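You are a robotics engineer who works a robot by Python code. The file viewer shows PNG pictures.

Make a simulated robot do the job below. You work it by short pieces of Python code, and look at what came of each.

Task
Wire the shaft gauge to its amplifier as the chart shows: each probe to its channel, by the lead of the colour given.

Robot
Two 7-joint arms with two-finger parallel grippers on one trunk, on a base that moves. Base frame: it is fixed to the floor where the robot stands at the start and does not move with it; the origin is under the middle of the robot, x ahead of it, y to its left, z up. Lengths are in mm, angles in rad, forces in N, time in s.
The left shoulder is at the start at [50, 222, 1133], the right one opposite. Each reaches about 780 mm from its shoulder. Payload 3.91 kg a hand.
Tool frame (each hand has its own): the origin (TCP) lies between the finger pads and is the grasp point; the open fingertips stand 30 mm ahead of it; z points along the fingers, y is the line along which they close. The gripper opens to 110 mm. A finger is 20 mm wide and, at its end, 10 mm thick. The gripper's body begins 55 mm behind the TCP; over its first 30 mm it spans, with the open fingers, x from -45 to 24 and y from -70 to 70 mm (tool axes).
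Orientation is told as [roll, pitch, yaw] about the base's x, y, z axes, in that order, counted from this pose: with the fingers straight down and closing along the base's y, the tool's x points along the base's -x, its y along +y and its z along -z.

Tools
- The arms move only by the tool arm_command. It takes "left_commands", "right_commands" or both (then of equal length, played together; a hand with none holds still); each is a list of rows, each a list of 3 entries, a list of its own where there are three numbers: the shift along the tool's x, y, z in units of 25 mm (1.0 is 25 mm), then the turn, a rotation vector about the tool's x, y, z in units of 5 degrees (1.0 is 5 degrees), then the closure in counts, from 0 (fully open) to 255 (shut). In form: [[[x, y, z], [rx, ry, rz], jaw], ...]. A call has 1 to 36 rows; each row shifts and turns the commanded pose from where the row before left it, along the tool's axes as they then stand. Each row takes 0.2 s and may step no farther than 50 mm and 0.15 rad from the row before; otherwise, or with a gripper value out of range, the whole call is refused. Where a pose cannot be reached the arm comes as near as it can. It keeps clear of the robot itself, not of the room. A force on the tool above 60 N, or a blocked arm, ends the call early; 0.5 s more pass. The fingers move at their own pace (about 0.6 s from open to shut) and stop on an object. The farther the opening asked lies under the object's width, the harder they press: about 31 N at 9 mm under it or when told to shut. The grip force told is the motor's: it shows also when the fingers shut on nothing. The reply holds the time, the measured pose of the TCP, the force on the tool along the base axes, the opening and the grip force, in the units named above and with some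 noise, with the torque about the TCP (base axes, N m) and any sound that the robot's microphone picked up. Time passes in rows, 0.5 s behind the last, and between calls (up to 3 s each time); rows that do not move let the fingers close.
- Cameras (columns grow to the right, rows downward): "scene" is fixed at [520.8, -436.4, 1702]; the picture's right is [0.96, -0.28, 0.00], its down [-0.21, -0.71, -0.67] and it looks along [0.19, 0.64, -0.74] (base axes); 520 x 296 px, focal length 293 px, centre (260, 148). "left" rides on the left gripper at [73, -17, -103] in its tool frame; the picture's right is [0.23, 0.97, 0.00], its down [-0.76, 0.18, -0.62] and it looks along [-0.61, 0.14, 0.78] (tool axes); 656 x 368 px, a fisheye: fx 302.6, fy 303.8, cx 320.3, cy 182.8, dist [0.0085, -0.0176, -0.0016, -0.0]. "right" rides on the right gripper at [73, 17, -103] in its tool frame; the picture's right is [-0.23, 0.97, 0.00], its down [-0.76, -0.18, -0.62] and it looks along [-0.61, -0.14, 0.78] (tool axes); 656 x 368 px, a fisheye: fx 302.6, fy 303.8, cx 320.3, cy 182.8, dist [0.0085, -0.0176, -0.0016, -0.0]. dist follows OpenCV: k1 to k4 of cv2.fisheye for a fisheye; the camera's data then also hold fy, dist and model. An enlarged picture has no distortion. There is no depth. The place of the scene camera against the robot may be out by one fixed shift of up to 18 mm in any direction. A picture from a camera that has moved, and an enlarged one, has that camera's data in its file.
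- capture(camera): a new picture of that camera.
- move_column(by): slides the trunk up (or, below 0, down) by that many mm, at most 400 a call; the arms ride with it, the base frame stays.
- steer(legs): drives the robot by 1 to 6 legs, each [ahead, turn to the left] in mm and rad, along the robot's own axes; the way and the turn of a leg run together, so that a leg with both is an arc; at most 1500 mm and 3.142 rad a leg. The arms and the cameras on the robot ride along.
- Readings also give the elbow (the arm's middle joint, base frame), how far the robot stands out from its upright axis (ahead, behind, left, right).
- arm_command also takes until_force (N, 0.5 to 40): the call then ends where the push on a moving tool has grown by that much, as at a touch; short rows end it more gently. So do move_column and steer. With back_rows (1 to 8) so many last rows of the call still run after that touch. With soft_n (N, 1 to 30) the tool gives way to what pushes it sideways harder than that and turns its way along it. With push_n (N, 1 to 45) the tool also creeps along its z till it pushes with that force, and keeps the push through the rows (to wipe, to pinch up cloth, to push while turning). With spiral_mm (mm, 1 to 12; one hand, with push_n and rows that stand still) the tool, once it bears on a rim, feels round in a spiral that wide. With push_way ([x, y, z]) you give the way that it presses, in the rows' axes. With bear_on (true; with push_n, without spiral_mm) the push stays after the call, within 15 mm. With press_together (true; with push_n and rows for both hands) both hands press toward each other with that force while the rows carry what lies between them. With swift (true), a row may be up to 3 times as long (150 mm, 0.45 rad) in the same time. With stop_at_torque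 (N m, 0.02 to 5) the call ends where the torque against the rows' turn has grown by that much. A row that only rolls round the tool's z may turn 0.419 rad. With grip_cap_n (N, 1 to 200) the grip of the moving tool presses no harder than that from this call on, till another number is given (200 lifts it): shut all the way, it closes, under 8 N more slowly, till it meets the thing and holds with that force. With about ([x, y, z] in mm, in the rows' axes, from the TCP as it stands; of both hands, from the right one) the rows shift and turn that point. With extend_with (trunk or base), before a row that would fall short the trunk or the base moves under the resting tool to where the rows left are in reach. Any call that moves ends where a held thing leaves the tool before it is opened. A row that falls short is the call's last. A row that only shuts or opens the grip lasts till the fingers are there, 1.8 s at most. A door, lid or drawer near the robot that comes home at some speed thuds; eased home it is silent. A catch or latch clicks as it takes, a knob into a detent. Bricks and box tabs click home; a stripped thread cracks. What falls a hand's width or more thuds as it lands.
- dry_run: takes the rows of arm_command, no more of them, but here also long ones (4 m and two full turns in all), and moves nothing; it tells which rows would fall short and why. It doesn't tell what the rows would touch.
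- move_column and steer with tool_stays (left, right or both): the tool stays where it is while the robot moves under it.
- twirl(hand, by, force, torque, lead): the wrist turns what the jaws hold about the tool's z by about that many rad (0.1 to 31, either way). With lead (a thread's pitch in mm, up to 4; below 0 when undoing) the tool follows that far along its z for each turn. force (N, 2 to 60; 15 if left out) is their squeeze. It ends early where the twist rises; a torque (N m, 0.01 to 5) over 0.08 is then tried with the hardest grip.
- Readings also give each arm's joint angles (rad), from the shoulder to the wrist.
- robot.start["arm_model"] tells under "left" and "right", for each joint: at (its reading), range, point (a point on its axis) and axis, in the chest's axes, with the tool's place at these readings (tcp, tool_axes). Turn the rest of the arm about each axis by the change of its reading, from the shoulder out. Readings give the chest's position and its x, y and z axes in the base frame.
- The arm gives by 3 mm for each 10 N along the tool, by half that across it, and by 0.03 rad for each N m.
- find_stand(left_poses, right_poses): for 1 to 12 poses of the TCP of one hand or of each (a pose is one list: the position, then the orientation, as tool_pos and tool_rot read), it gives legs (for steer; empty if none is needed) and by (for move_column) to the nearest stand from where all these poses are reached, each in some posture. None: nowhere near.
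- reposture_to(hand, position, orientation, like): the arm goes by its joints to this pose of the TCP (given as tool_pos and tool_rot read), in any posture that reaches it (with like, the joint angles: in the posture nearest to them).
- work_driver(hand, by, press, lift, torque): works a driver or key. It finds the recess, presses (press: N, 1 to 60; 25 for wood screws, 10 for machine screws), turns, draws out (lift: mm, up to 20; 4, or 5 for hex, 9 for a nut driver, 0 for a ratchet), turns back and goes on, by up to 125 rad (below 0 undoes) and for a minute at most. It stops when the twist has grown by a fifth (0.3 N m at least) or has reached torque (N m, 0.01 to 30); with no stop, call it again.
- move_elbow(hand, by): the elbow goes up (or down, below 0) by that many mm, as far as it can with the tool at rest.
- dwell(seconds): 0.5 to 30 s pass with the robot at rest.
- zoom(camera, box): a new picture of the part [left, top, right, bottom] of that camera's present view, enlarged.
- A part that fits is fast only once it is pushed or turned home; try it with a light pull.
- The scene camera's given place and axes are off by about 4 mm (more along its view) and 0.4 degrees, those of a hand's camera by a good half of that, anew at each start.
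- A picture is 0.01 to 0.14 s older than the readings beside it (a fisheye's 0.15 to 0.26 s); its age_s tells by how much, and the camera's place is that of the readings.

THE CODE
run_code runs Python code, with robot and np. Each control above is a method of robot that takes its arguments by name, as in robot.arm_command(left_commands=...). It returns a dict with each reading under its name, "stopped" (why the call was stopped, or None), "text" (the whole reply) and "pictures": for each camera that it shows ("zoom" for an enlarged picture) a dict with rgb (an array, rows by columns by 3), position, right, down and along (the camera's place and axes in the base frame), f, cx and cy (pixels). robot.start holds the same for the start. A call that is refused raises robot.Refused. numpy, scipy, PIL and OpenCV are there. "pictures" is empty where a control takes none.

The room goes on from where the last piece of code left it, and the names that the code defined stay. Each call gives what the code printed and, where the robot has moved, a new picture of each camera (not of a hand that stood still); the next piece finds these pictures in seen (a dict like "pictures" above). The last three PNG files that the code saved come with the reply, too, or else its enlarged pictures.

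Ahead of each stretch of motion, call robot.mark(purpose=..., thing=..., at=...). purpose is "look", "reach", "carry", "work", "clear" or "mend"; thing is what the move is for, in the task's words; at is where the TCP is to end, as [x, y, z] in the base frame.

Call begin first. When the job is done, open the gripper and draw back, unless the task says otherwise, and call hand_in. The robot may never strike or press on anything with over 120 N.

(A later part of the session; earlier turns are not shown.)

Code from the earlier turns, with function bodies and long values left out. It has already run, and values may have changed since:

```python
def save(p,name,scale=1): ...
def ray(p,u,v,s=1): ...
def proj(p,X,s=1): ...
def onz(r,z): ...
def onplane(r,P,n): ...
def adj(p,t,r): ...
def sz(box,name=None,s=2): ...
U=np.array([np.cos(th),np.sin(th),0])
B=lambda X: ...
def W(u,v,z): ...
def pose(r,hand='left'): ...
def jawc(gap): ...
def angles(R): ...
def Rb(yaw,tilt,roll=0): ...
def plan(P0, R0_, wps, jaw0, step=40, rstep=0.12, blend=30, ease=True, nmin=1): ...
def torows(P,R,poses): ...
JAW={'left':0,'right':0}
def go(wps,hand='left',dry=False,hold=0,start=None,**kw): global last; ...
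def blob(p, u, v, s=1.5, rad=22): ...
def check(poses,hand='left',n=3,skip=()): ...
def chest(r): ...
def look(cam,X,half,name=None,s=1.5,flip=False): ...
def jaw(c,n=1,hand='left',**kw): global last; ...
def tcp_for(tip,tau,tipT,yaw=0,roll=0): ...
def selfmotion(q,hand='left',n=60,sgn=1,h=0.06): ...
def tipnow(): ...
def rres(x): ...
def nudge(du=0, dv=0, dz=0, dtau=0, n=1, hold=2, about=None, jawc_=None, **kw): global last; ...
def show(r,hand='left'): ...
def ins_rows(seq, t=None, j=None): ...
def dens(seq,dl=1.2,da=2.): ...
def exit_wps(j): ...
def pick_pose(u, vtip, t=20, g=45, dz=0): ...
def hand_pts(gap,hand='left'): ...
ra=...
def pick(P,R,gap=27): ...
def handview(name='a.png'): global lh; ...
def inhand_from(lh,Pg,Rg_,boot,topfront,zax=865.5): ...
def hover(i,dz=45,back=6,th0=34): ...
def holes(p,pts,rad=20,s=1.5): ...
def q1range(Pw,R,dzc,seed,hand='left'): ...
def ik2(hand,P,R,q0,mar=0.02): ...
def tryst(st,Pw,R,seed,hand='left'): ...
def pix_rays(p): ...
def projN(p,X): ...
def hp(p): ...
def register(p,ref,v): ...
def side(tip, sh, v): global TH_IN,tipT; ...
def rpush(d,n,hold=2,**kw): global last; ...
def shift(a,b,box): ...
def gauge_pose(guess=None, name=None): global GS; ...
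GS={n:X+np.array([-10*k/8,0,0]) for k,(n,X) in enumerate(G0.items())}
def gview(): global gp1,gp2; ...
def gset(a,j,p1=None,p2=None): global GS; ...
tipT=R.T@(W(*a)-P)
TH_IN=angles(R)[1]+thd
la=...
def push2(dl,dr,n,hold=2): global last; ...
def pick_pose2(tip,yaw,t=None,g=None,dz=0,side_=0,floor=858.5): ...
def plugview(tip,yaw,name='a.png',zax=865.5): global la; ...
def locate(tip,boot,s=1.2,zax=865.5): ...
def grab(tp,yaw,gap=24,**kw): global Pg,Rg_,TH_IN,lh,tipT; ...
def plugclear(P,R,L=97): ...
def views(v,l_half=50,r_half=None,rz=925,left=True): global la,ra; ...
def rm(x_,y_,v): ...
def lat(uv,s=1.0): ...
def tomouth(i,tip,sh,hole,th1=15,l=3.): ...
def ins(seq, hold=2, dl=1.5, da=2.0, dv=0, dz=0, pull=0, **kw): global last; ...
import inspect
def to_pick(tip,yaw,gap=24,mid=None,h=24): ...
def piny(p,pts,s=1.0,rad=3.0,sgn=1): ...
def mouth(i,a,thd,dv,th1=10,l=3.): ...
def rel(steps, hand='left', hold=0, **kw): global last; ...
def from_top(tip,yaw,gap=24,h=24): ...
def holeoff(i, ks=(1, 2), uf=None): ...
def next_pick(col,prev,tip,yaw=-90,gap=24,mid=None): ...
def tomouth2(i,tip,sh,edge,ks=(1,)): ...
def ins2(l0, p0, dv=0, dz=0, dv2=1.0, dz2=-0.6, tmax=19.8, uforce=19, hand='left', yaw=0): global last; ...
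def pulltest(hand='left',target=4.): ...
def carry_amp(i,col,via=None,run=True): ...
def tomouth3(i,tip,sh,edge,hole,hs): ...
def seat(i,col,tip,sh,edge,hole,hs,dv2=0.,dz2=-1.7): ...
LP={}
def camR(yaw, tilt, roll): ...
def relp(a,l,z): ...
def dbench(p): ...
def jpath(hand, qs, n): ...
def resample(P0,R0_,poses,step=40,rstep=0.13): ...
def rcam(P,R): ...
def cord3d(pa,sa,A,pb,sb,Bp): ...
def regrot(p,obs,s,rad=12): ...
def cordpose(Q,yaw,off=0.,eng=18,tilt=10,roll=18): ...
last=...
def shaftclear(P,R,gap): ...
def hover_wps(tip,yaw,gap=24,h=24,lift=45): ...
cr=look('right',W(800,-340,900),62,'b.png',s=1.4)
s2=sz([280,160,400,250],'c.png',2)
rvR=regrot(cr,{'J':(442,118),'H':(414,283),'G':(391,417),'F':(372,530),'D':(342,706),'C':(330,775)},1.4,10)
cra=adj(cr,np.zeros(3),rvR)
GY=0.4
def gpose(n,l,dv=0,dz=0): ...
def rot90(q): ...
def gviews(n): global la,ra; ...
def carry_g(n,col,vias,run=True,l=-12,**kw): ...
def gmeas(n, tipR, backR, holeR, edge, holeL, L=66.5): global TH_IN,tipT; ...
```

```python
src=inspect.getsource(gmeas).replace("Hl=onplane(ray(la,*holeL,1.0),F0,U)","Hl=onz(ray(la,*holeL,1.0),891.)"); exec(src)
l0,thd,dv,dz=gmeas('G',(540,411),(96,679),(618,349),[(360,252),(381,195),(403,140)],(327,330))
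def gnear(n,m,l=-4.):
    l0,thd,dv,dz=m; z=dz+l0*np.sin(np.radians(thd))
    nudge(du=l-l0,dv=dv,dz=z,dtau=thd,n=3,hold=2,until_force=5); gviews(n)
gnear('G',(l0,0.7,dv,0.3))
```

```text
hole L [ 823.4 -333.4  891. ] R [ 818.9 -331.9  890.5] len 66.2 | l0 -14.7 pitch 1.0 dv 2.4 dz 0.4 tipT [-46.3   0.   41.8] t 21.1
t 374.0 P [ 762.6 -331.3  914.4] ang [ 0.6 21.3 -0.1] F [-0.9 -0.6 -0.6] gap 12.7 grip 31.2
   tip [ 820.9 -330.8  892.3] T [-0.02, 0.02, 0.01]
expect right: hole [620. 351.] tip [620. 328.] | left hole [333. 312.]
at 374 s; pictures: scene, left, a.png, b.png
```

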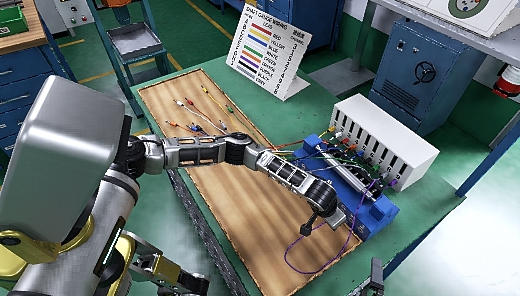

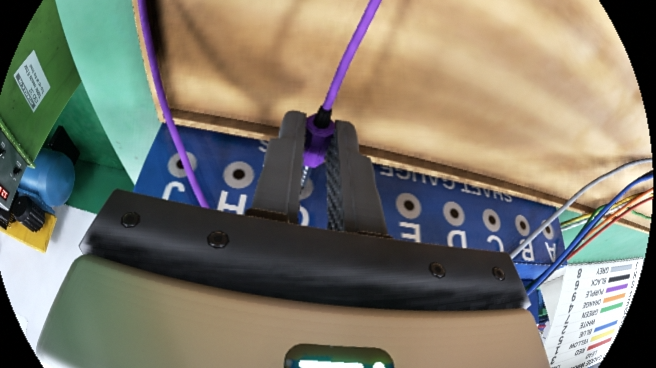

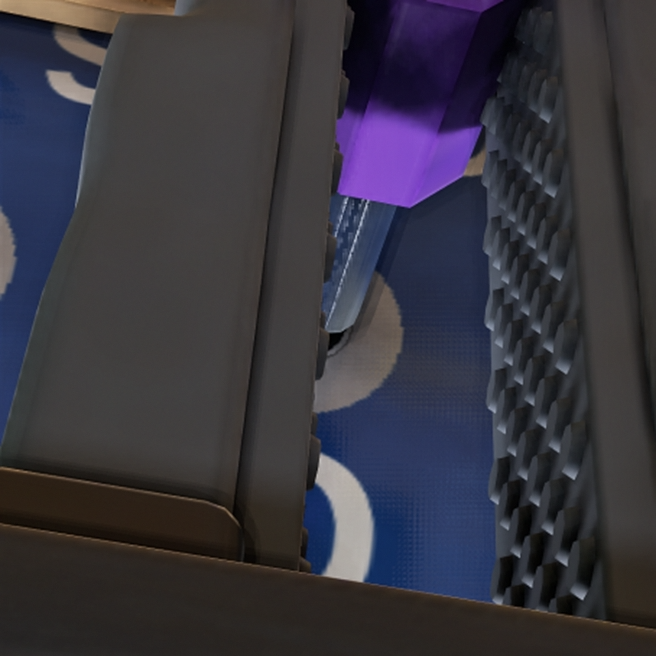

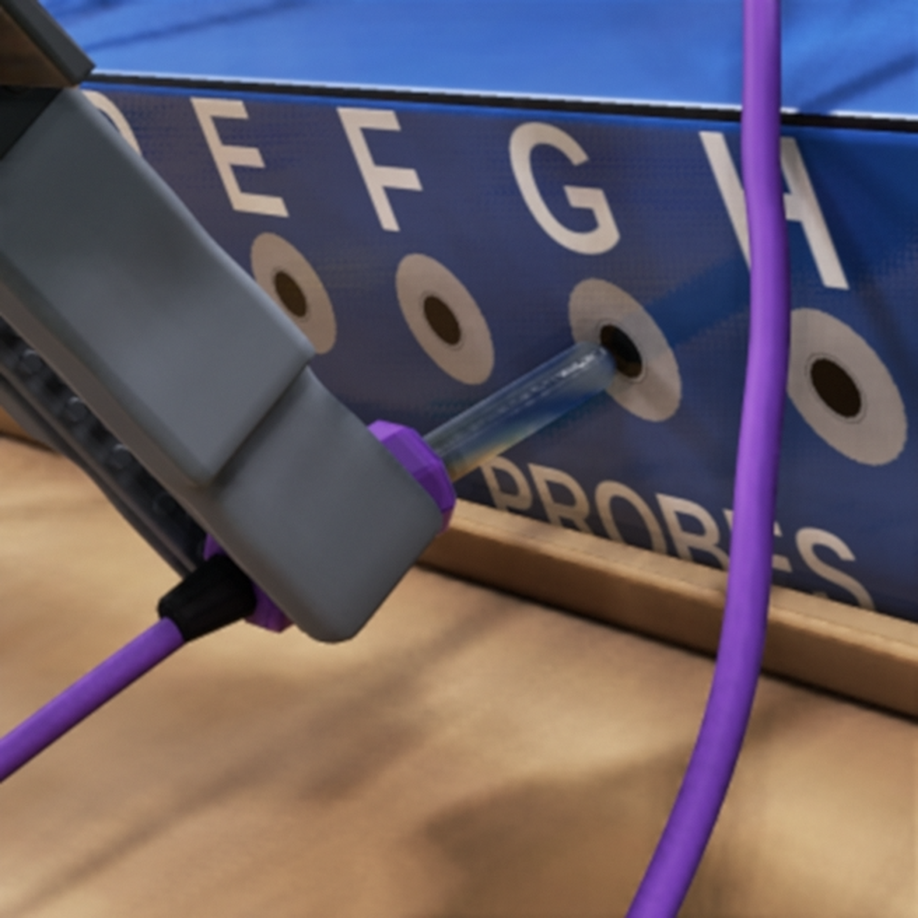

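```python
src=src.replace("*blob(ra,*holeR,1.4,30)","*holeR"); exec(src)
def gseat(n,col,m,dz2=-0.6,dv2=0.):
    l0,thd,dv,dz=m
    robot.mark(purpose='work',thing=f'{col} lead into probe socket {n}',at=list(gpose(n,28)[0]))
    ok=ins2(l0,thd,dv=dv,dz=dz,dv2=dv2,dz2=dz2,tmax=35,yaw=GY)
    if ok: pulltest()
    gviews(n); return ok
m=gmeas('G',(600,357),(171,622),(620,350),[(355,322),(376,262),(396,208)],(319,328))
if abs(m[2])<2 and abs(m[3])<2: gseat('G','purple',m)
```

```text
hole L [ 822.3 -334.3  891. ] R [ 818.9 -332.3  890.6] len 65.9 | l0 -3.0 pitch 0.4 dv 0.0 dz -0.6 tipT [-44.6   0.   41.8] t 21.7
t 379.4 P [ 793.4 -331.8  915.8] ang [ 0.3 21.2 -0.3] F [-4.3  1.1  5.4] gap 12.7 grip 31.0
    ['heard: snap', "stopped in row 25 (left hand): the force on the tool changed by as much as was asked; the commanded pose now lies on the row's line, as far along as the tool got"]
   T [0.02, 0.06, 0.06] 25
t 380.3 P [ 793.2 -332.5  915.9] ang [ 0.6 21.9 -0.5] F [ 4.7 -3.6  2.4] gap 12.7 grip 31.2
   T [-0.08, 0.07, -0.11]
expect right: hole [620. 351.] tip [799. 211.] | left hole [331. 319.]
at 380 s; pictures: scene, left, a.png, b.png
```

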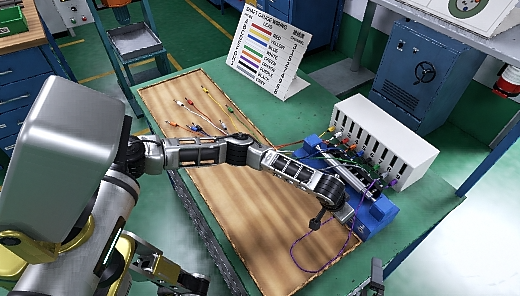

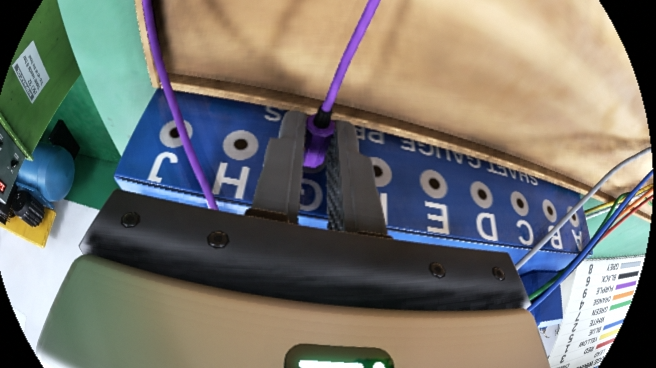

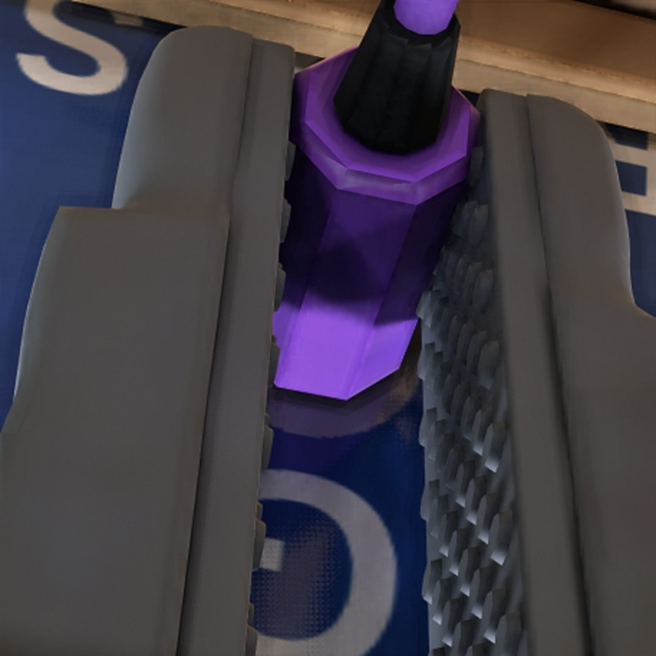

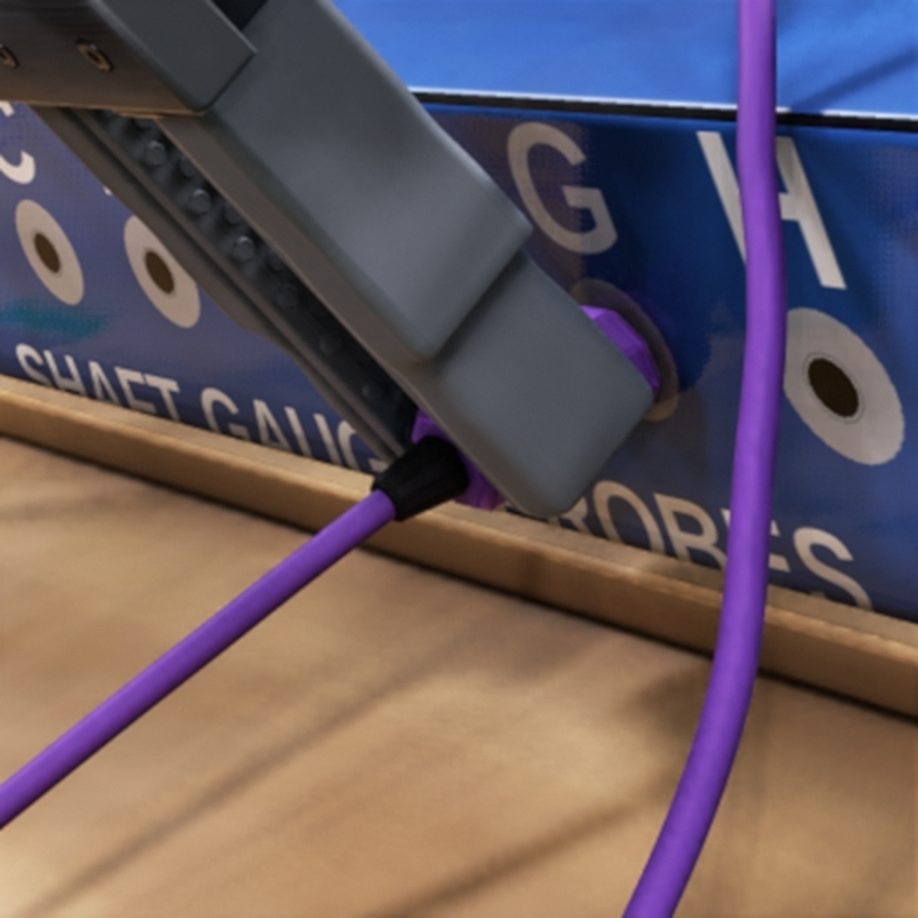

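```python
s1=sz([160,90,250,150],'a.png',2); s2=sz([240,125,340,200],'b.png',2); cr=look('right',W(770,-100,900),55,None); cr=rot90(adj(cr,np.zeros(3),rvR)); save(cr,'c.png',1.3)
```

```text
at 380 s; pictures: a.png, b.png, c.png
```

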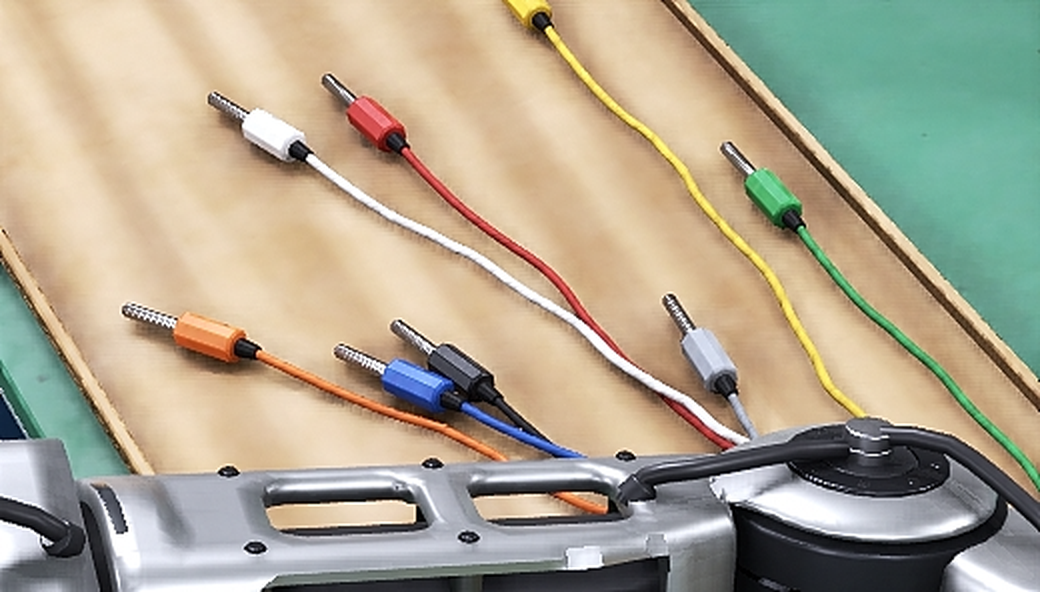

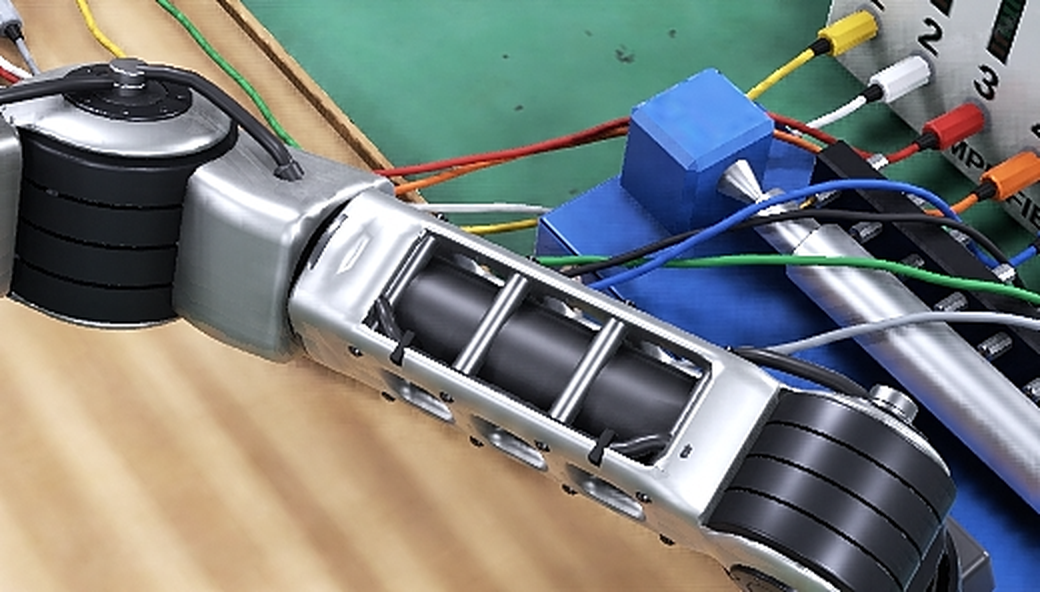

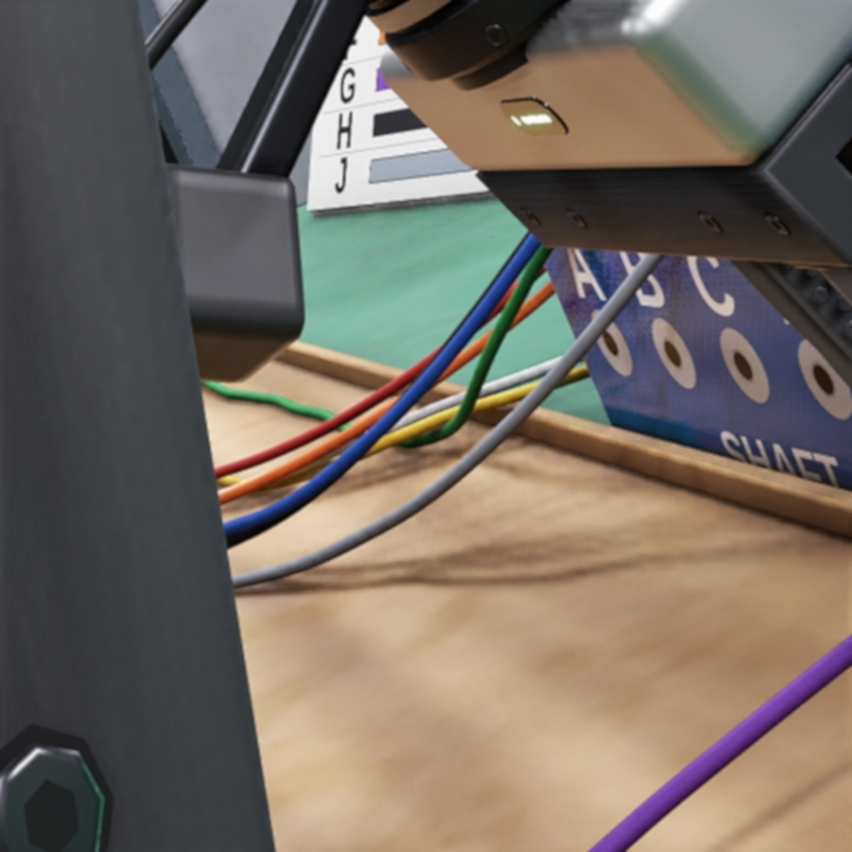

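```python
for c,(t,b) in {'red':((326,78),(404,149)),'white':((211,96),(306,157)),'green':((725,146),(800,228)),'grey':((669,297),(731,395)),'orange':((124,310),(257,352)),'blue':((337,350),(462,405)),'black':((395,324),(495,399))}.items():
    a=B(onz(ray(s1,*t,2),865.5))[:2]; e=B(onz(ray(s1,*b,2),865.5))[:2]; d=a-e; LP[c]=(a,np.degrees(np.arctan2(d[1],d[0]))); print(c,np.round(a),np.round(e),round(LP[c][1]),round(np.linalg.norm(d)))
def gexit(j):
    P,R=pose(last); b=B(P); return [(W(b[0]-6,b[1],b[2]+30),R,j),(W(b[0]-30,b[1]+15,b[2]+75),Rb(5,15),j)]
j=jawc(26)
wl=gexit(j)+[(W(720,-170,985),Rb(40,10),j),(W(700,-42,945),Rb(80,10),j),(W(700,-36,922),Rb(84,10),j)]
J0=JAW['left']; JAW['left']=j; check(plan(*pose(last),wl,j)[1:]); d=go(wl,dry=True); JAW['left']=J0
if 'every row' in d['text']:
    robot.mark(purpose='clear',thing='purple lead in probe socket G',at=list(wl[1][0])); jaw(jawc(24),1)
    robot.mark(purpose='reach',thing='grey lead, to draw it out from under the others',at=list(W(700,-32,889)))
    go(gexit(j)+wl[2:],hold=2); print(last['left_joint angles'])
    cl=look('left',W(700,-20,865),100,'a.png',s=1.3); s2=sz([215,130,305,200],'b.png',2)
```

```text
red [650. 485.] [659. 419.] 97 66
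white [601. 502.] [620. 438.] 106 66
green [779. 342.] [779. 276.] 90 66
grey [711. 268.] [704. 202.] 84 66
orange [516. 388.] [552. 333.] 124 66
blue [580. 316.] [610. 258.] 117 65
black [607. 317.] [622. 254.] 103 65
clear [(28.6, 0, ('finger', 'gauge')), (31.2, 14, ('finger', 'tray')), (37.7, 14, ('finger', 'table'))]
16 every row is in reach
t 381.3 P [ 793.3 -332.5  916.1] ang [ 0.6 21.8 -0.6] F [-0.2 -0.4 -0.2] gap 24.1 grip 0.1
t 385.2 P [699.5 -34.8 920. ] ang [84.2 10.4 -0.2] F [-0.3  0.4 -0.4] gap 26.1 grip 0.0
[1.166, 1.445, -1.229, 1.939, 1.414, -1.691, 2.651]
at 385 s; pictures: scene, left, a.png, b.png
```

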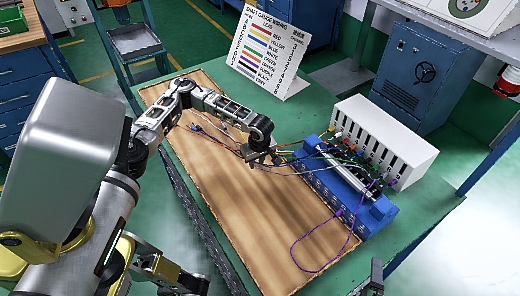

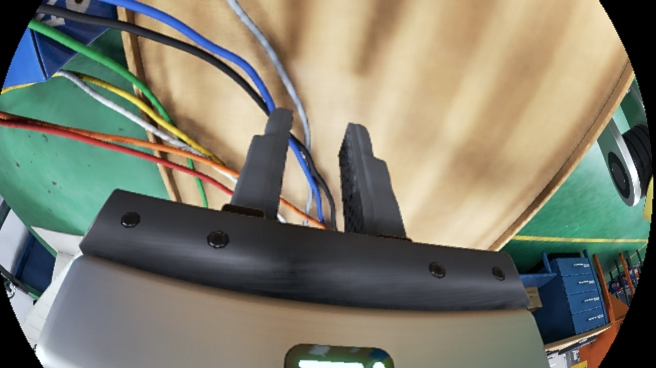

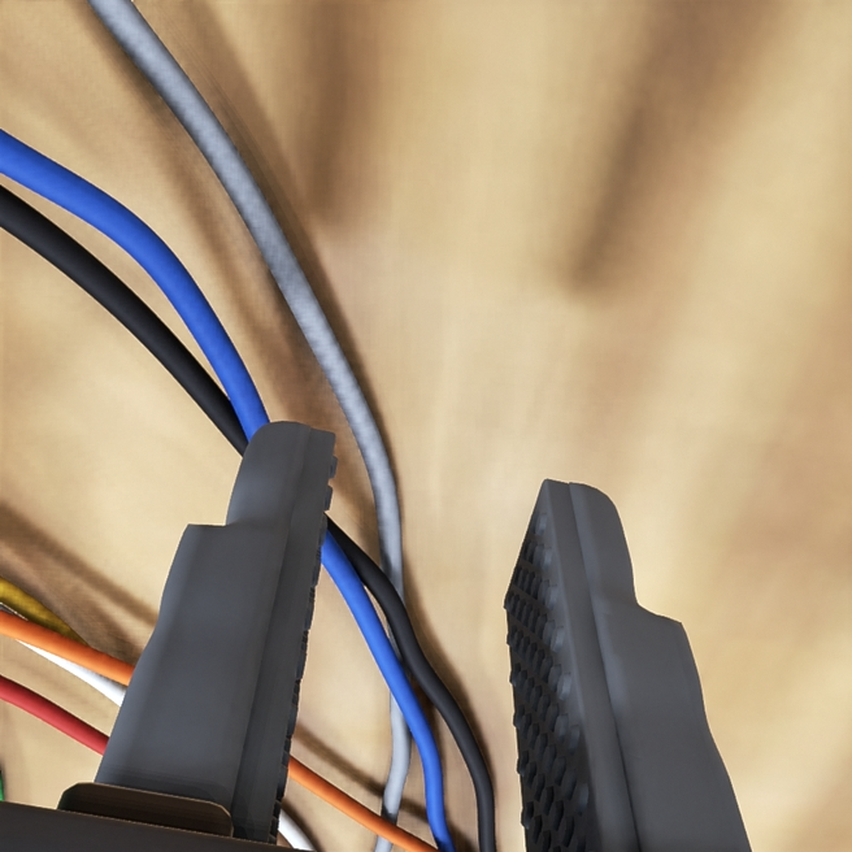

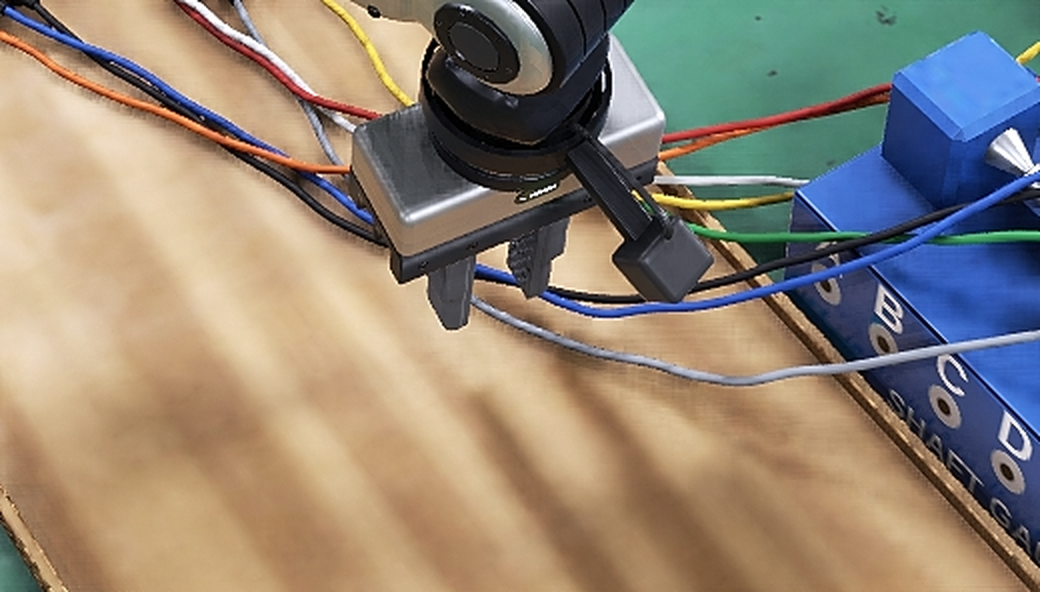

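```python
print(cord3d(cl,1.3,[(120,5),(200,125),(265,235),(330,360),(375,465),(393,560)],s2,2,[(430,272),(475,302),(530,332),(600,355),(670,370),(740,382),(800,373)]))
print(cord3d(cl,1.3,[(10,150),(110,215),(180,290),(235,385),(335,560)],s2,2,[(400,240),(480,272),(540,293),(600,312),(680,307),(760,294)]))
for p in [(120,5),(200,125),(265,235),(330,360),(375,465),(393,560)]: print(B(onz(ray(cl,*p,1.3),861)))
```

```text
[[745.2 -75.4 854.8   0.1]
 [736.8 -60.5 850.    0. ]
 [728.3 -45.  847.4   0. ]
 [717.9 -23.3 843.9   0. ]
 [708.8  -5.6 846.9   0. ]
 [703.5  19.3 843.1   0.1]]
[[754.  -65.1 875.2   0.1]
 [743.1 -59.  875.2   0. ]
 [736.5 -46.8 869.1   0. ]
 [730.8 -27.2 860.4   0. ]
 [714.6  18.5 846.2   0. ]]
[743.5 -77.5 861. ]
[734.6 -65.1 861. ]
[726.3 -51.9 861. ]
[716.6 -34.1 861. ]
[708.4 -16.2 861. ]
[703.7   3.5 861. ]
at 385 s; pictures: none, as the robot has not moved
```

```python
gR=[(660,258),(600,325),(540,395),(470,460),(400,512),(320,555),(235,582)]; bR=[(535,237),(470,325),(420,385),(360,445),(300,495),(225,535)]
print(cord3d(s2,2,[(530,332),(600,355),(670,370),(740,382),(800,373),(880,361)],cr,1.3,gR))
print(cord3d(s2,2,[(540,293),(600,312),(680,307),(760,294),(840,272)],cr,1.3,bR))
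print(cord3d(cl,1.3,[(120,5),(200,125),(265,235),(330,360)],cr,1.3,gR))
print(cord3d(cl,1.3,[(10,150),(110,215),(180,290),(235,385)],cr,1.3,bR))
```

```text
[[ 709.9  -42.9  867.1    0. ]
 [ 726.   -71.6  870.8    0.1]
 [ 742.8  -98.   877.4    0.1]
 [ 758.3 -124.3  887.2    0. ]
 [ 776.6 -139.1  896.3    0. ]
 [ 798.4 -160.6  912.1    0. ]]
[[ 720.2  -35.2  878.5    0.1]
 [ 732.4  -61.9  885.1    0. ]
 [ 755.5  -85.8  897.6    0. ]
 [ 778.7 -107.7  913.     0. ]
 [ 802.  -127.1  930.9    0.3]]
[[740.5 -81.5 872.9   0.1]
 [733.  -68.7 869.4   0.1]
 [725.5 -54.8 866.7   0.1]
 [716.4 -36.  864.    0. ]]
[[748.1 -72.7 891.5   0. ]
 [739.6 -65.3 887.6   0. ]
 [733.2 -55.  883.3   0. ]
 [727.5 -40.3 879.6   0. ]]
at 385 s; pictures: none, as the robot has not moved
```

```python
j=JAW['left']
w=[(W(720,-102,923),Rb(94,8),j),(W(745,-101,921),Rb(97,6),j),(W(744,-99,901),Rb(97,5),j),(W(724,-60,893),Rb(98,3),j),(W(710,-27,891.5),Rb(98,2),j)]
check(plan(*pose(last),w,j,step=16,blend=8)); d=go(w,dry=True,step=16,blend=8)
if 'every row' in d['text']:
    go(w,step=16,blend=8,hold=1); print(last['left_joint angles'])
    cl=look('left',pose(last)[0]+W(0,0,-28),100,'a.png',s=1.3)
```

```text
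clear [(1.7, 13, ('finger', 'tray')), (8.2, 13, ('finger', 'table')), (33.2, 7, ('body', 'gauge'))]
14 every row is in reach
t 388.4 P [707.5 -25.2 893.4] ang [98.1  2.5  0.2] F [0.8 0.5 0.2] gap 26.1 grip 0.1
[1.061, 1.515, -1.227, 1.883, 1.48, -1.463, 2.786]
at 388 s; pictures: scene, left, a.png
```

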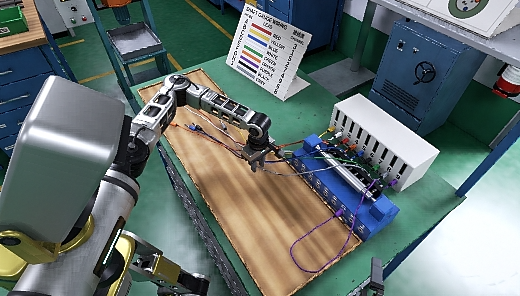

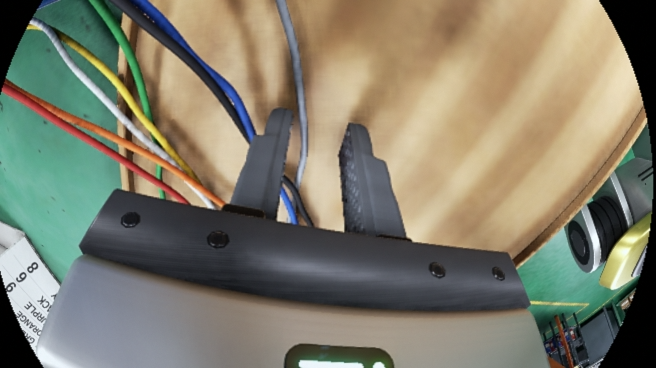

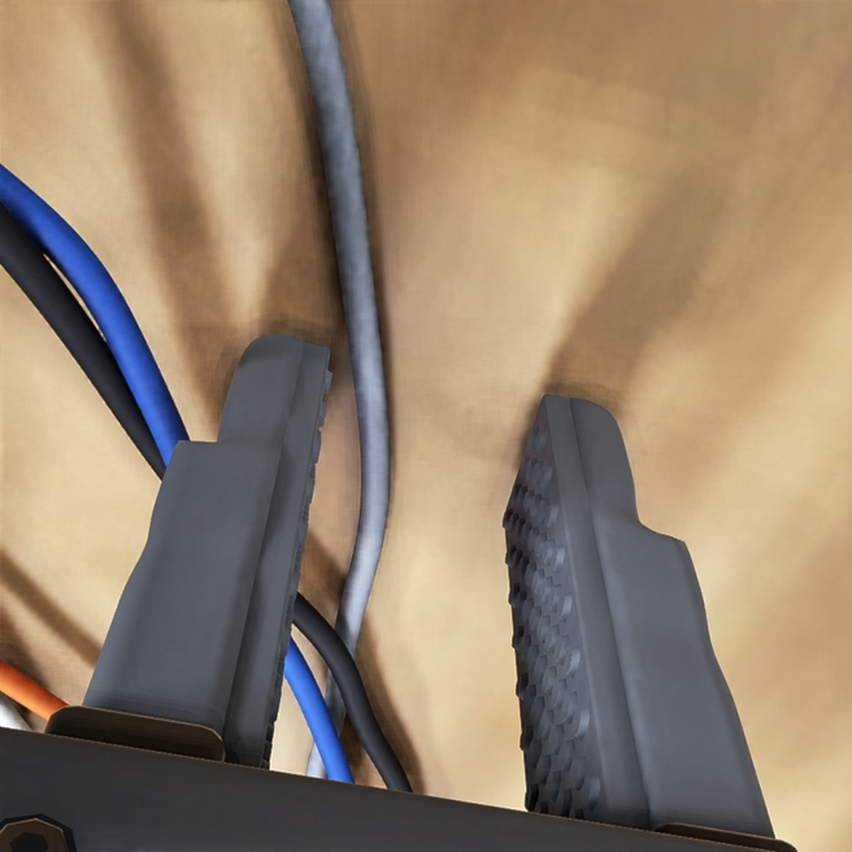

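```python
P,R=pose(last); b=B(P)
go([(W(b[0]+2,b[1],886),R,JAW['left'])],step=2.5,ease=False,until_force=2.5)
jaw(255,1)
if 2<last['left_finger_gap']<4.5:
    robot.mark(purpose='work',thing='grey lead, drawn out from under the others',at=list(W(612,-365,902)))
    w=[(W(702,-50,894),Rb(92,3),255),(W(640,-250,896),Rb(62,3),255)]; w2=[(W(612,-365,903),Rb(52,5),255)]
    d=go(w+w2,dry=True)
    if 'every row' in d['text']:
        go(w,step=25)
        if np.linalg.norm(last['left_wrist_force'])<3: s1=sz([170,100,340,230],'a.png',2)
```

```text
t 389.7 P [708.6 -27.4 888.4] ang [98.3  2.5  0.2] F [-0.2 -0.   0.9] gap 26.1 grip 0.1
    ["stopped in row 4 (left hand): the force on the tool changed by as much as was asked; the commanded pose now lies on the row's line, as far along as the tool got"]
t 390.2 P [710.2 -26.1 888. ] ang [98.3  2.5  0.2] F [0.2 0.3 0.9] gap 2.5 grip 31.2
11 every row is in reach
t 392.8 P [ 637.2 -251.1  897.6] ang [62.   2.9 -0.2] F [ 0.7  0.3 -0.1] gap 2.7 grip 31.0
at 393 s; pictures: scene, left, a.png
```

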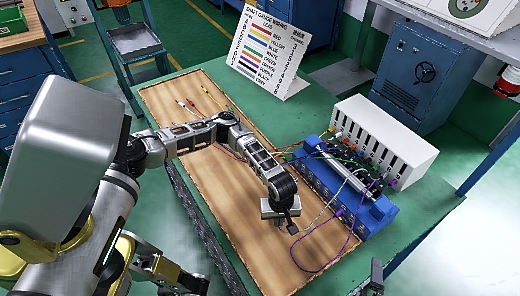

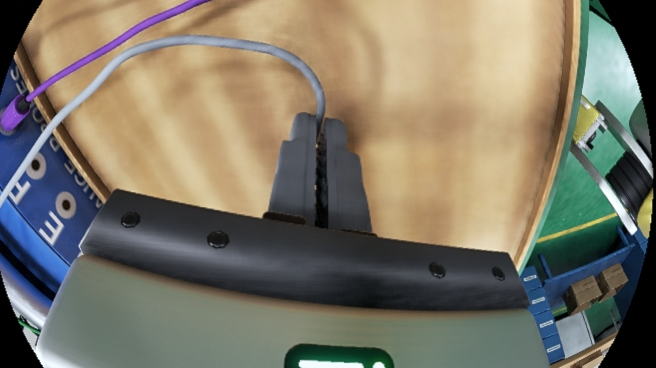

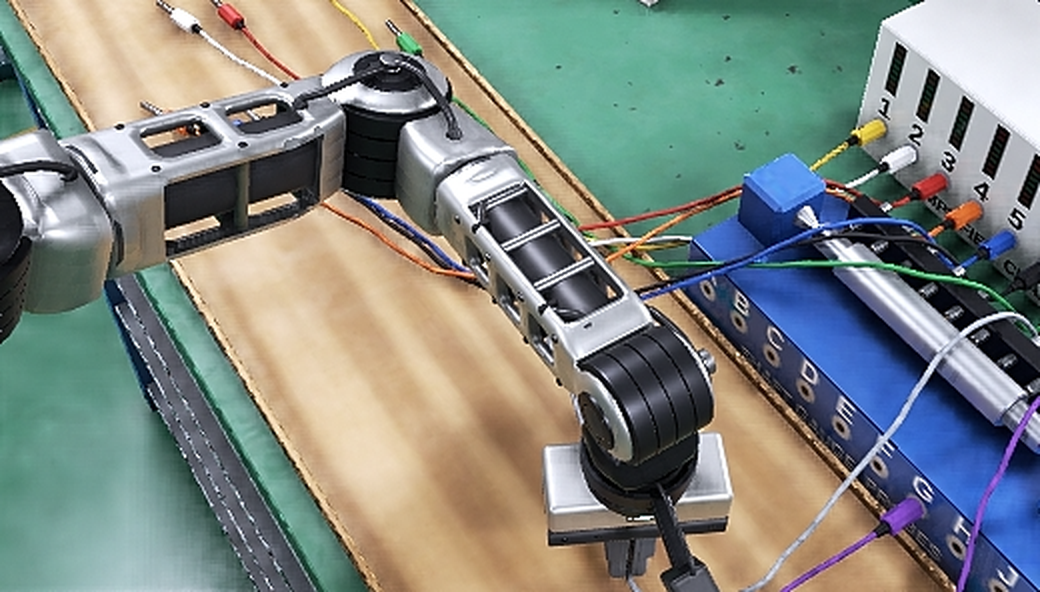

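```python
go([(W(622,-362,904),Rb(50,5),255)],step=25,until_force=5)
s1=sz([200,130,310,215],'a.png',2); print(last['left_joint angles'])
```

```text
t 397.8 P [ 623.1 -362.7  904.2] ang [49.9  4.5  0. ] F [-0.  -0.1 -0.2] gap 2.6 grip 30.8
[1.312, 0.447, -1.323, 1.435, 1.272, -1.733, 2.512]
at 398 s; pictures: scene, left, a.png
```

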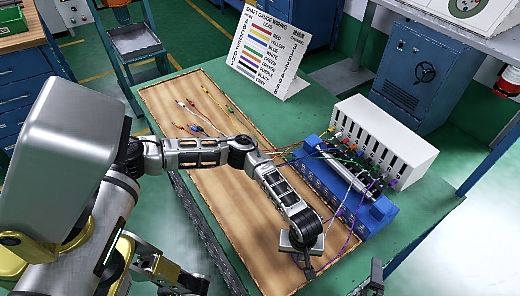

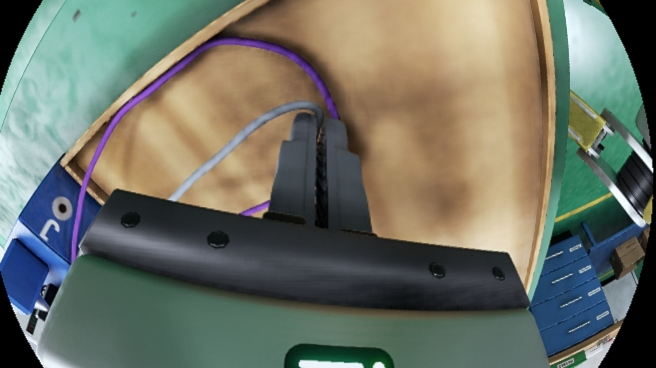

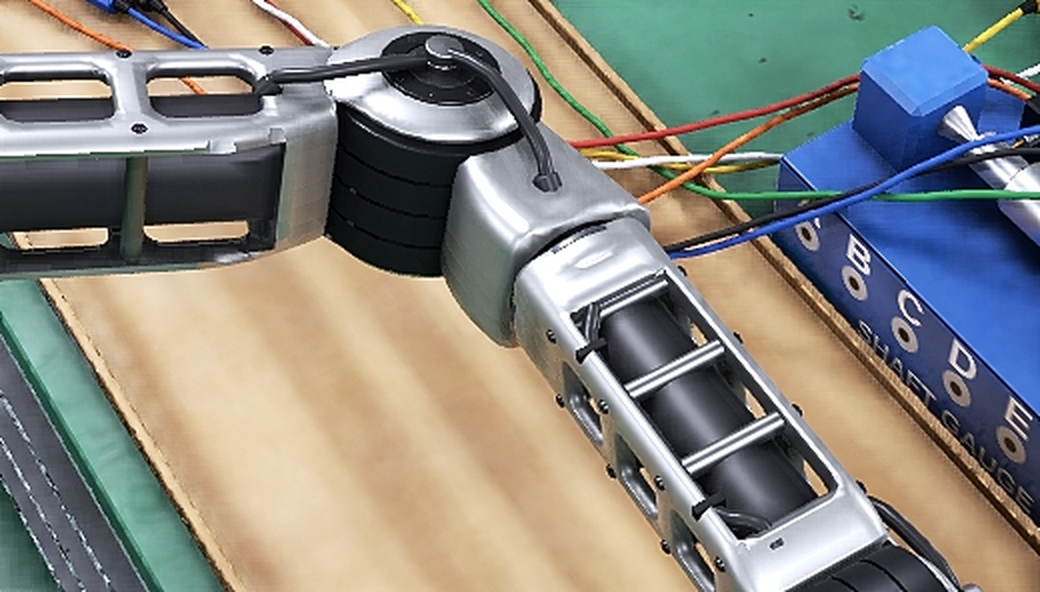

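```python
tp0=np.array([686,-76.]); yw0=78
def hover_wps(tip,yaw,gap=24,h=24,lift=45):
    Pp,Rp=pick_pose2(tip,yaw); P,R=pose(last); b=B(P); an=angles(R); j=jawc(gap); pb=B(Pp); y0=an[0]
    return [(W(b[0],b[1],b[2]+lift),Rb(y0+(yaw-y0)*0.1,an[1]),j),(Pp+W(0,0,h+25)+(P-Pp)*np.array([.12,.12,0]),Rb(yaw-(yaw-y0)*0.1,19),j),(Pp+W(0,0,h),Rp,j)]
wl=hover_wps(tp0,yw0,h=30); J0=JAW['left']; JAW['left']=jawc(24); check(plan(*pose(last),wl,jawc(24))); d=go(wl,dry=True); JAW['left']=J0
if 'every row' in d['text']:
    jaw(jawc(24),1); robot.mark(purpose='reach',thing='grey lead, gauge end',at=list(pick_pose2(tp0,yw0)[0]))
    go(hover_wps(tp0,yw0,h=30),hold=2); print(last['left_joint angles']); plugview(tp0,yw0)
```

```text
clear [(29.2, 8, ('finger', 'tray')), (35.7, 8, ('finger', 'table')), (102.4, 8, ('body', 'gauge'))]
9 every row is in reach
t 398.3 P [ 623.2 -362.9  904.2] ang [49.9  4.5  0. ] F [-0.1 -0.4  0.1] gap 24.8 grip 0.0
t 400.7 P [ 673.9 -128.6  919.8] ang [78.  20.2 -0.1] F [ 0.5 -0.1 -0.3] gap 24.8 grip 0.0
[1.449, 1.079, -1.545, 1.88, 1.393, -1.848, 2.852]
expect tip [334.9 615. ] boot [461.4 197.4]
at 401 s; pictures: scene, left, a.png
```

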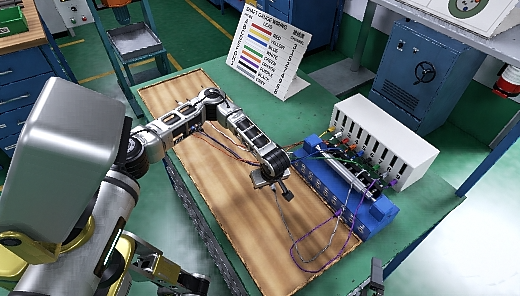

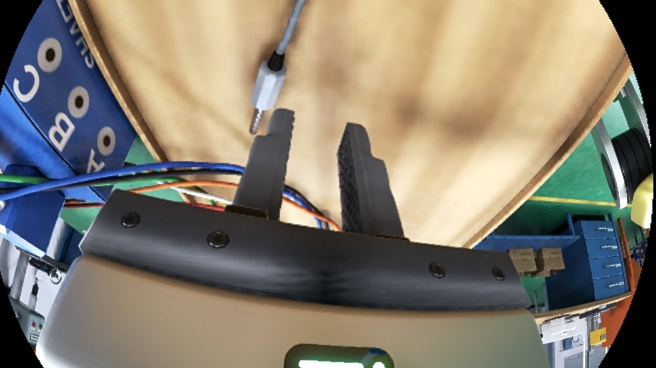

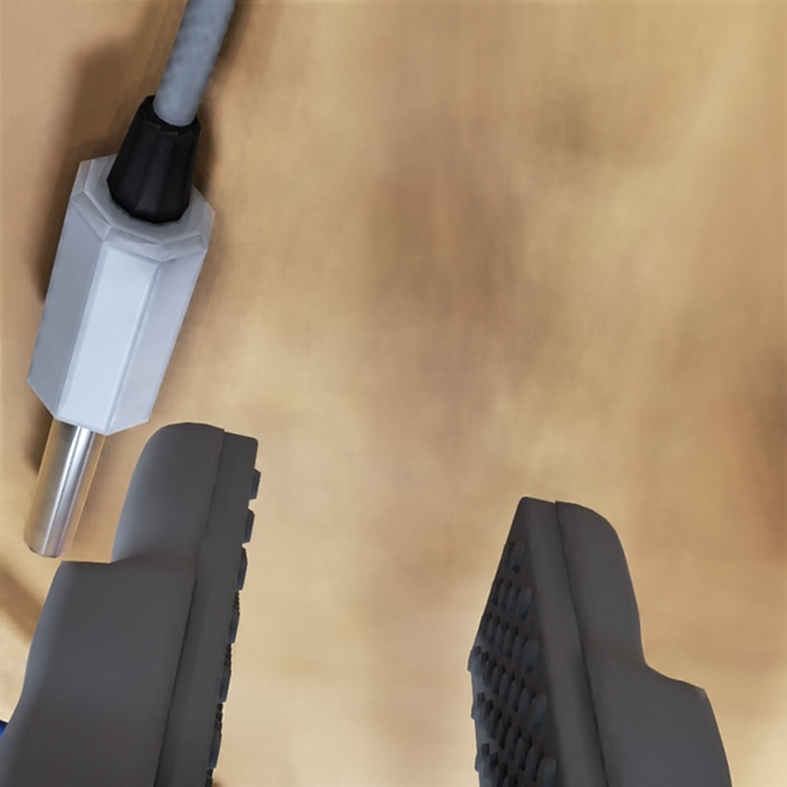

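```python
def pick(P,R,gap=27):
    up=np.array([0,0,1.]); P0,R0_=pose(last); w=[(P+up*5,R,jawc(gap))]
    if abs((R.T@(P0-P))[1])>3 or abs(angles(R)[0]-angles(R0_)[0])>6: w=[(P+up*21,R,jawc(gap))]+w
    go(w,step=15,blend=5)
    go([(P-up*4,R,jawc(gap))],step=1.5,ease=False,until_force=2.5)
    jaw(255,2)
tp,yw=locate((47,547),(177,112))
P_,R_=pick_pose2(tp,yw); d=go([(P_+W(0,0,21),R_,jawc(24)),(P_,R_,jawc(24))],dry=True)
if 'every row' in d['text']:
    grab(tp,yw,gap=26); save(lh,'g.png',0.8); s2=sz([270,160,400,280],'c.png',2)
    cr=look('right',W(790,-370,900),75,None); cr=rot90(adj(cr,np.zeros(3),rvR)); save(cr,'b.png',1.3)
```

```text
tip [722.9 -86.4] yaw 68.9 len 67.5
4 every row is in reach
t 402.1 P [ 703.5 -137.8  897.4] ang [68.9 20.3  0. ] F [ 0.7 -0.4  0.1] gap 24.8 grip 0.1
t 404.3 P [ 702.1 -138.   888.7] ang [68.9 19.7  0.1] F [0.5 0.6 0.4] gap 24.8 grip 0.1
    ["stopped in row 8 (left hand): the force on the tool changed by as much as was asked; the commanded pose now lies on the row's line, as far along as the tool got"]
t 405.1 P [ 702.1 -138.1  888.7] ang [68.9 19.7  0.1] F [-0.4  0.1 -0.1] gap 12.6 grip 31.4
tipT [-44.7   0.   40.6] 19.652452372987234
at 405 s; pictures: scene, left, g.png, c.png, b.png
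```

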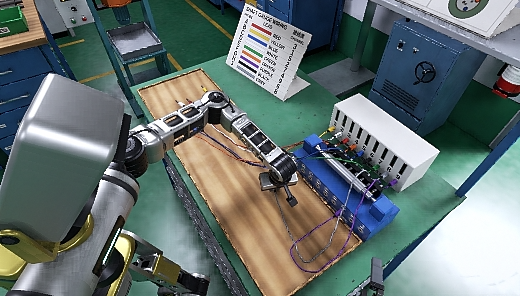

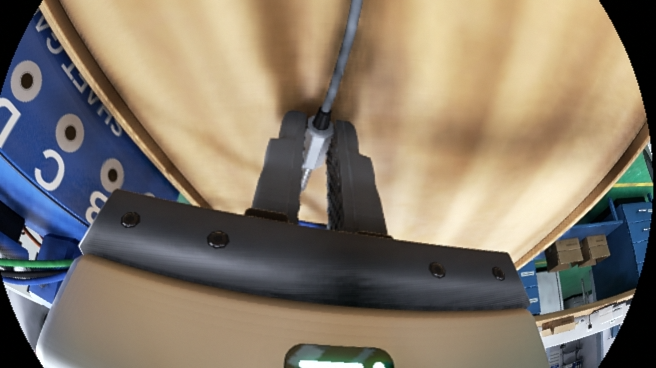

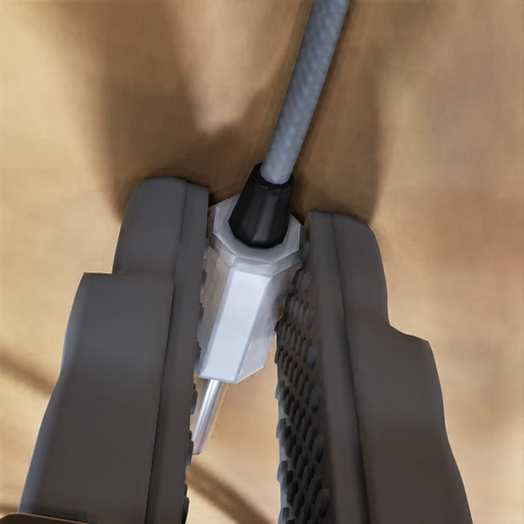

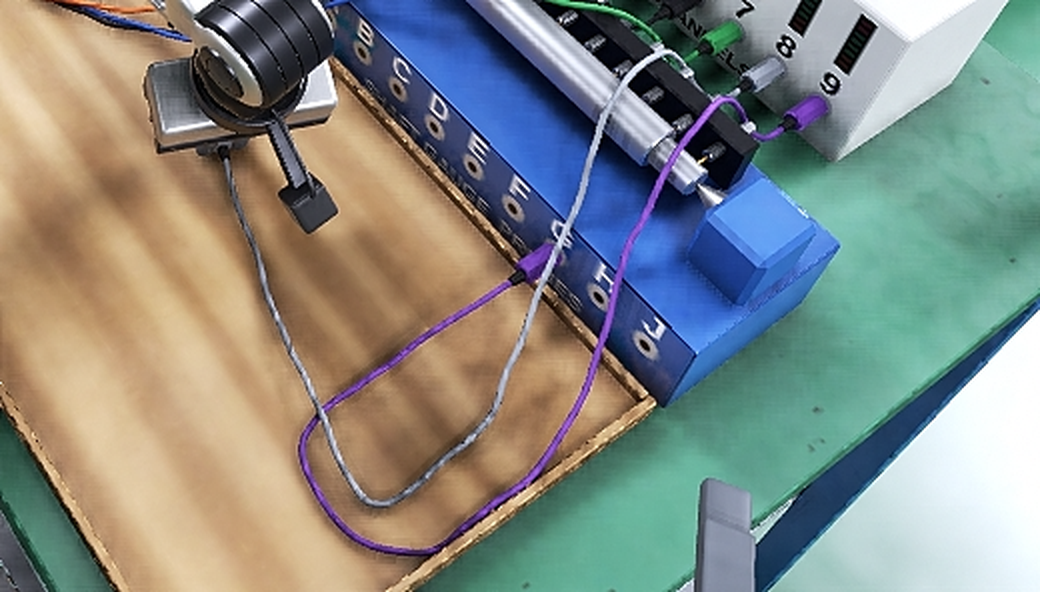

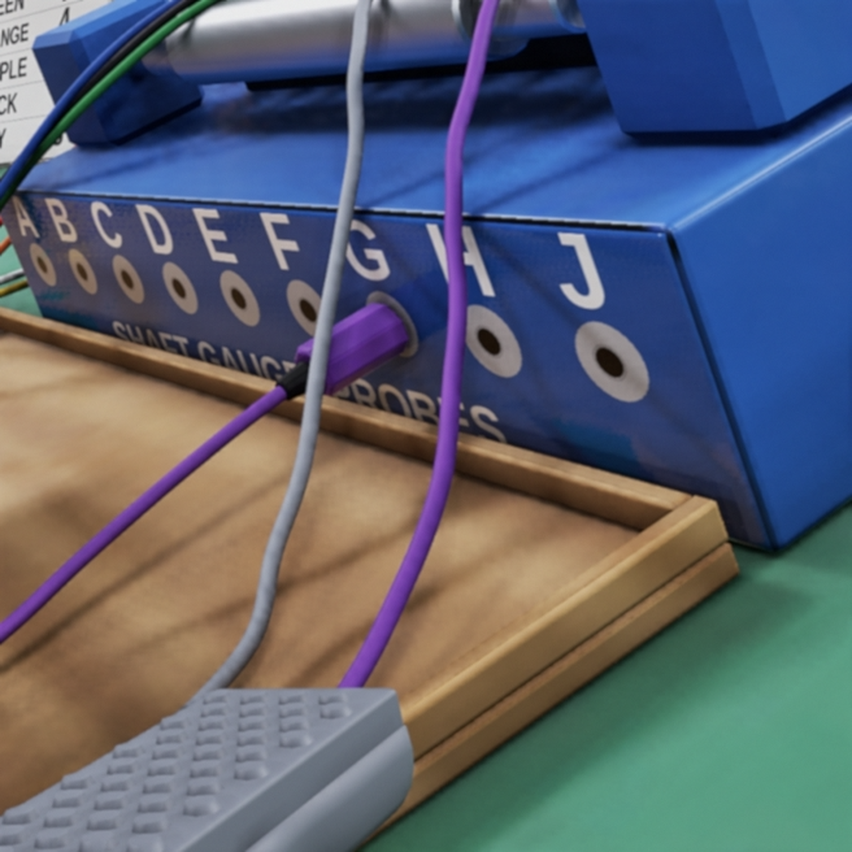

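```python
print(cord3d(s2,2,[(588,172),(570,222),(548,270),(528,320),(508,370),(492,412),(470,440)],cr,1.3,[(362,20),(352,170),(335,280),(318,380),(305,460),(280,540),(262,620),(215,685)]))
print(cord3d(s2,2,[(645,215),(625,255),(615,295),(600,345),(583,395),(560,438)],cr,1.3,[(485,20),(458,130),(455,240),(455,340),(445,450),(425,540),(385,625),(350,685)]))
print([np.round(B(onz(ray(s2,*p,2),862))[:2]).tolist() for p in [(470,440),(420,480),(380,503),(340,460),(320,410),(280,320),(240,215)]])
print([np.round(B(onz(ray(s2,*p,2),862))[:2]).tolist() for p in [(535,475),(480,515),(430,552),(350,535),(303,450),(330,403)]])
```

```text
[[ 842.5 -321.1  946.4    0.1]
 [ 819.7 -334.6  927.6    0.1]
 [ 796.2 -345.5  908.4    0.1]
 [ 771.8 -358.5  891.1    0.1]
 [ 745.8 -372.4  877.5    0.1]
 [ 723.4 -384.9  869.6    0.1]
 [ 707.2 -390.   867.4    5. ]]
[[ 847.9 -362.2  948.     0. ]
 [ 828.2 -370.5  932.2    0. ]
 [ 810.8 -383.1  920.5    0.1]
 [ 789.3 -397.4  904.     0. ]
 [ 765.6 -411.5  890.5    0. ]
 [ 740.9 -420.9  880.2    0. ]]
[[704.0, -389.0], [664.0, -391.0], [636.0, -388.0], [632.0, -356.0], [641.0, -325.0], [657.0, -264.0], [680.0, -189.0]]
[[722.0, -426.0], [679.0, -425.0], [641.0, -425.0], [610.0, -393.0], [618.0, -339.0], [649.0, -325.0]]
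at 405 s; pictures: none, as the robot has not moved
```

```python
hb=B(gpose('J',-11)[0]); print(hb)
carry_g('J','grey',[((690,-230,950),40),((725,-370,958),5),((hb[0]-2,hb[1]-3,950),0.4)],l=-11,step=34,blend=22)
```

```text
[ 752.7 -409.8  914.2]
clear [(23.1, 12, ('finger', 'tray')), (29.6, 12, ('finger', 'table')), (41.6, 12, ('finger', 'rimB'))]
17 every row is in reach
t 408.6 P [ 752.1 -410.3  914.5] ang [ 0.  19.8 -0.1] F [ 0.  -0.2 -0.9] gap 12.6 grip 30.8
[1.503, 0.291, -1.585, 0.932, 1.196, -1.431, 1.379] tip [ 807.9 -410.3  891.4]
expect right: hole [577. 341.] tip [522. 379.] | left hole [334. 310.]
at 409 s; pictures: scene, left, a.png, b.png
```

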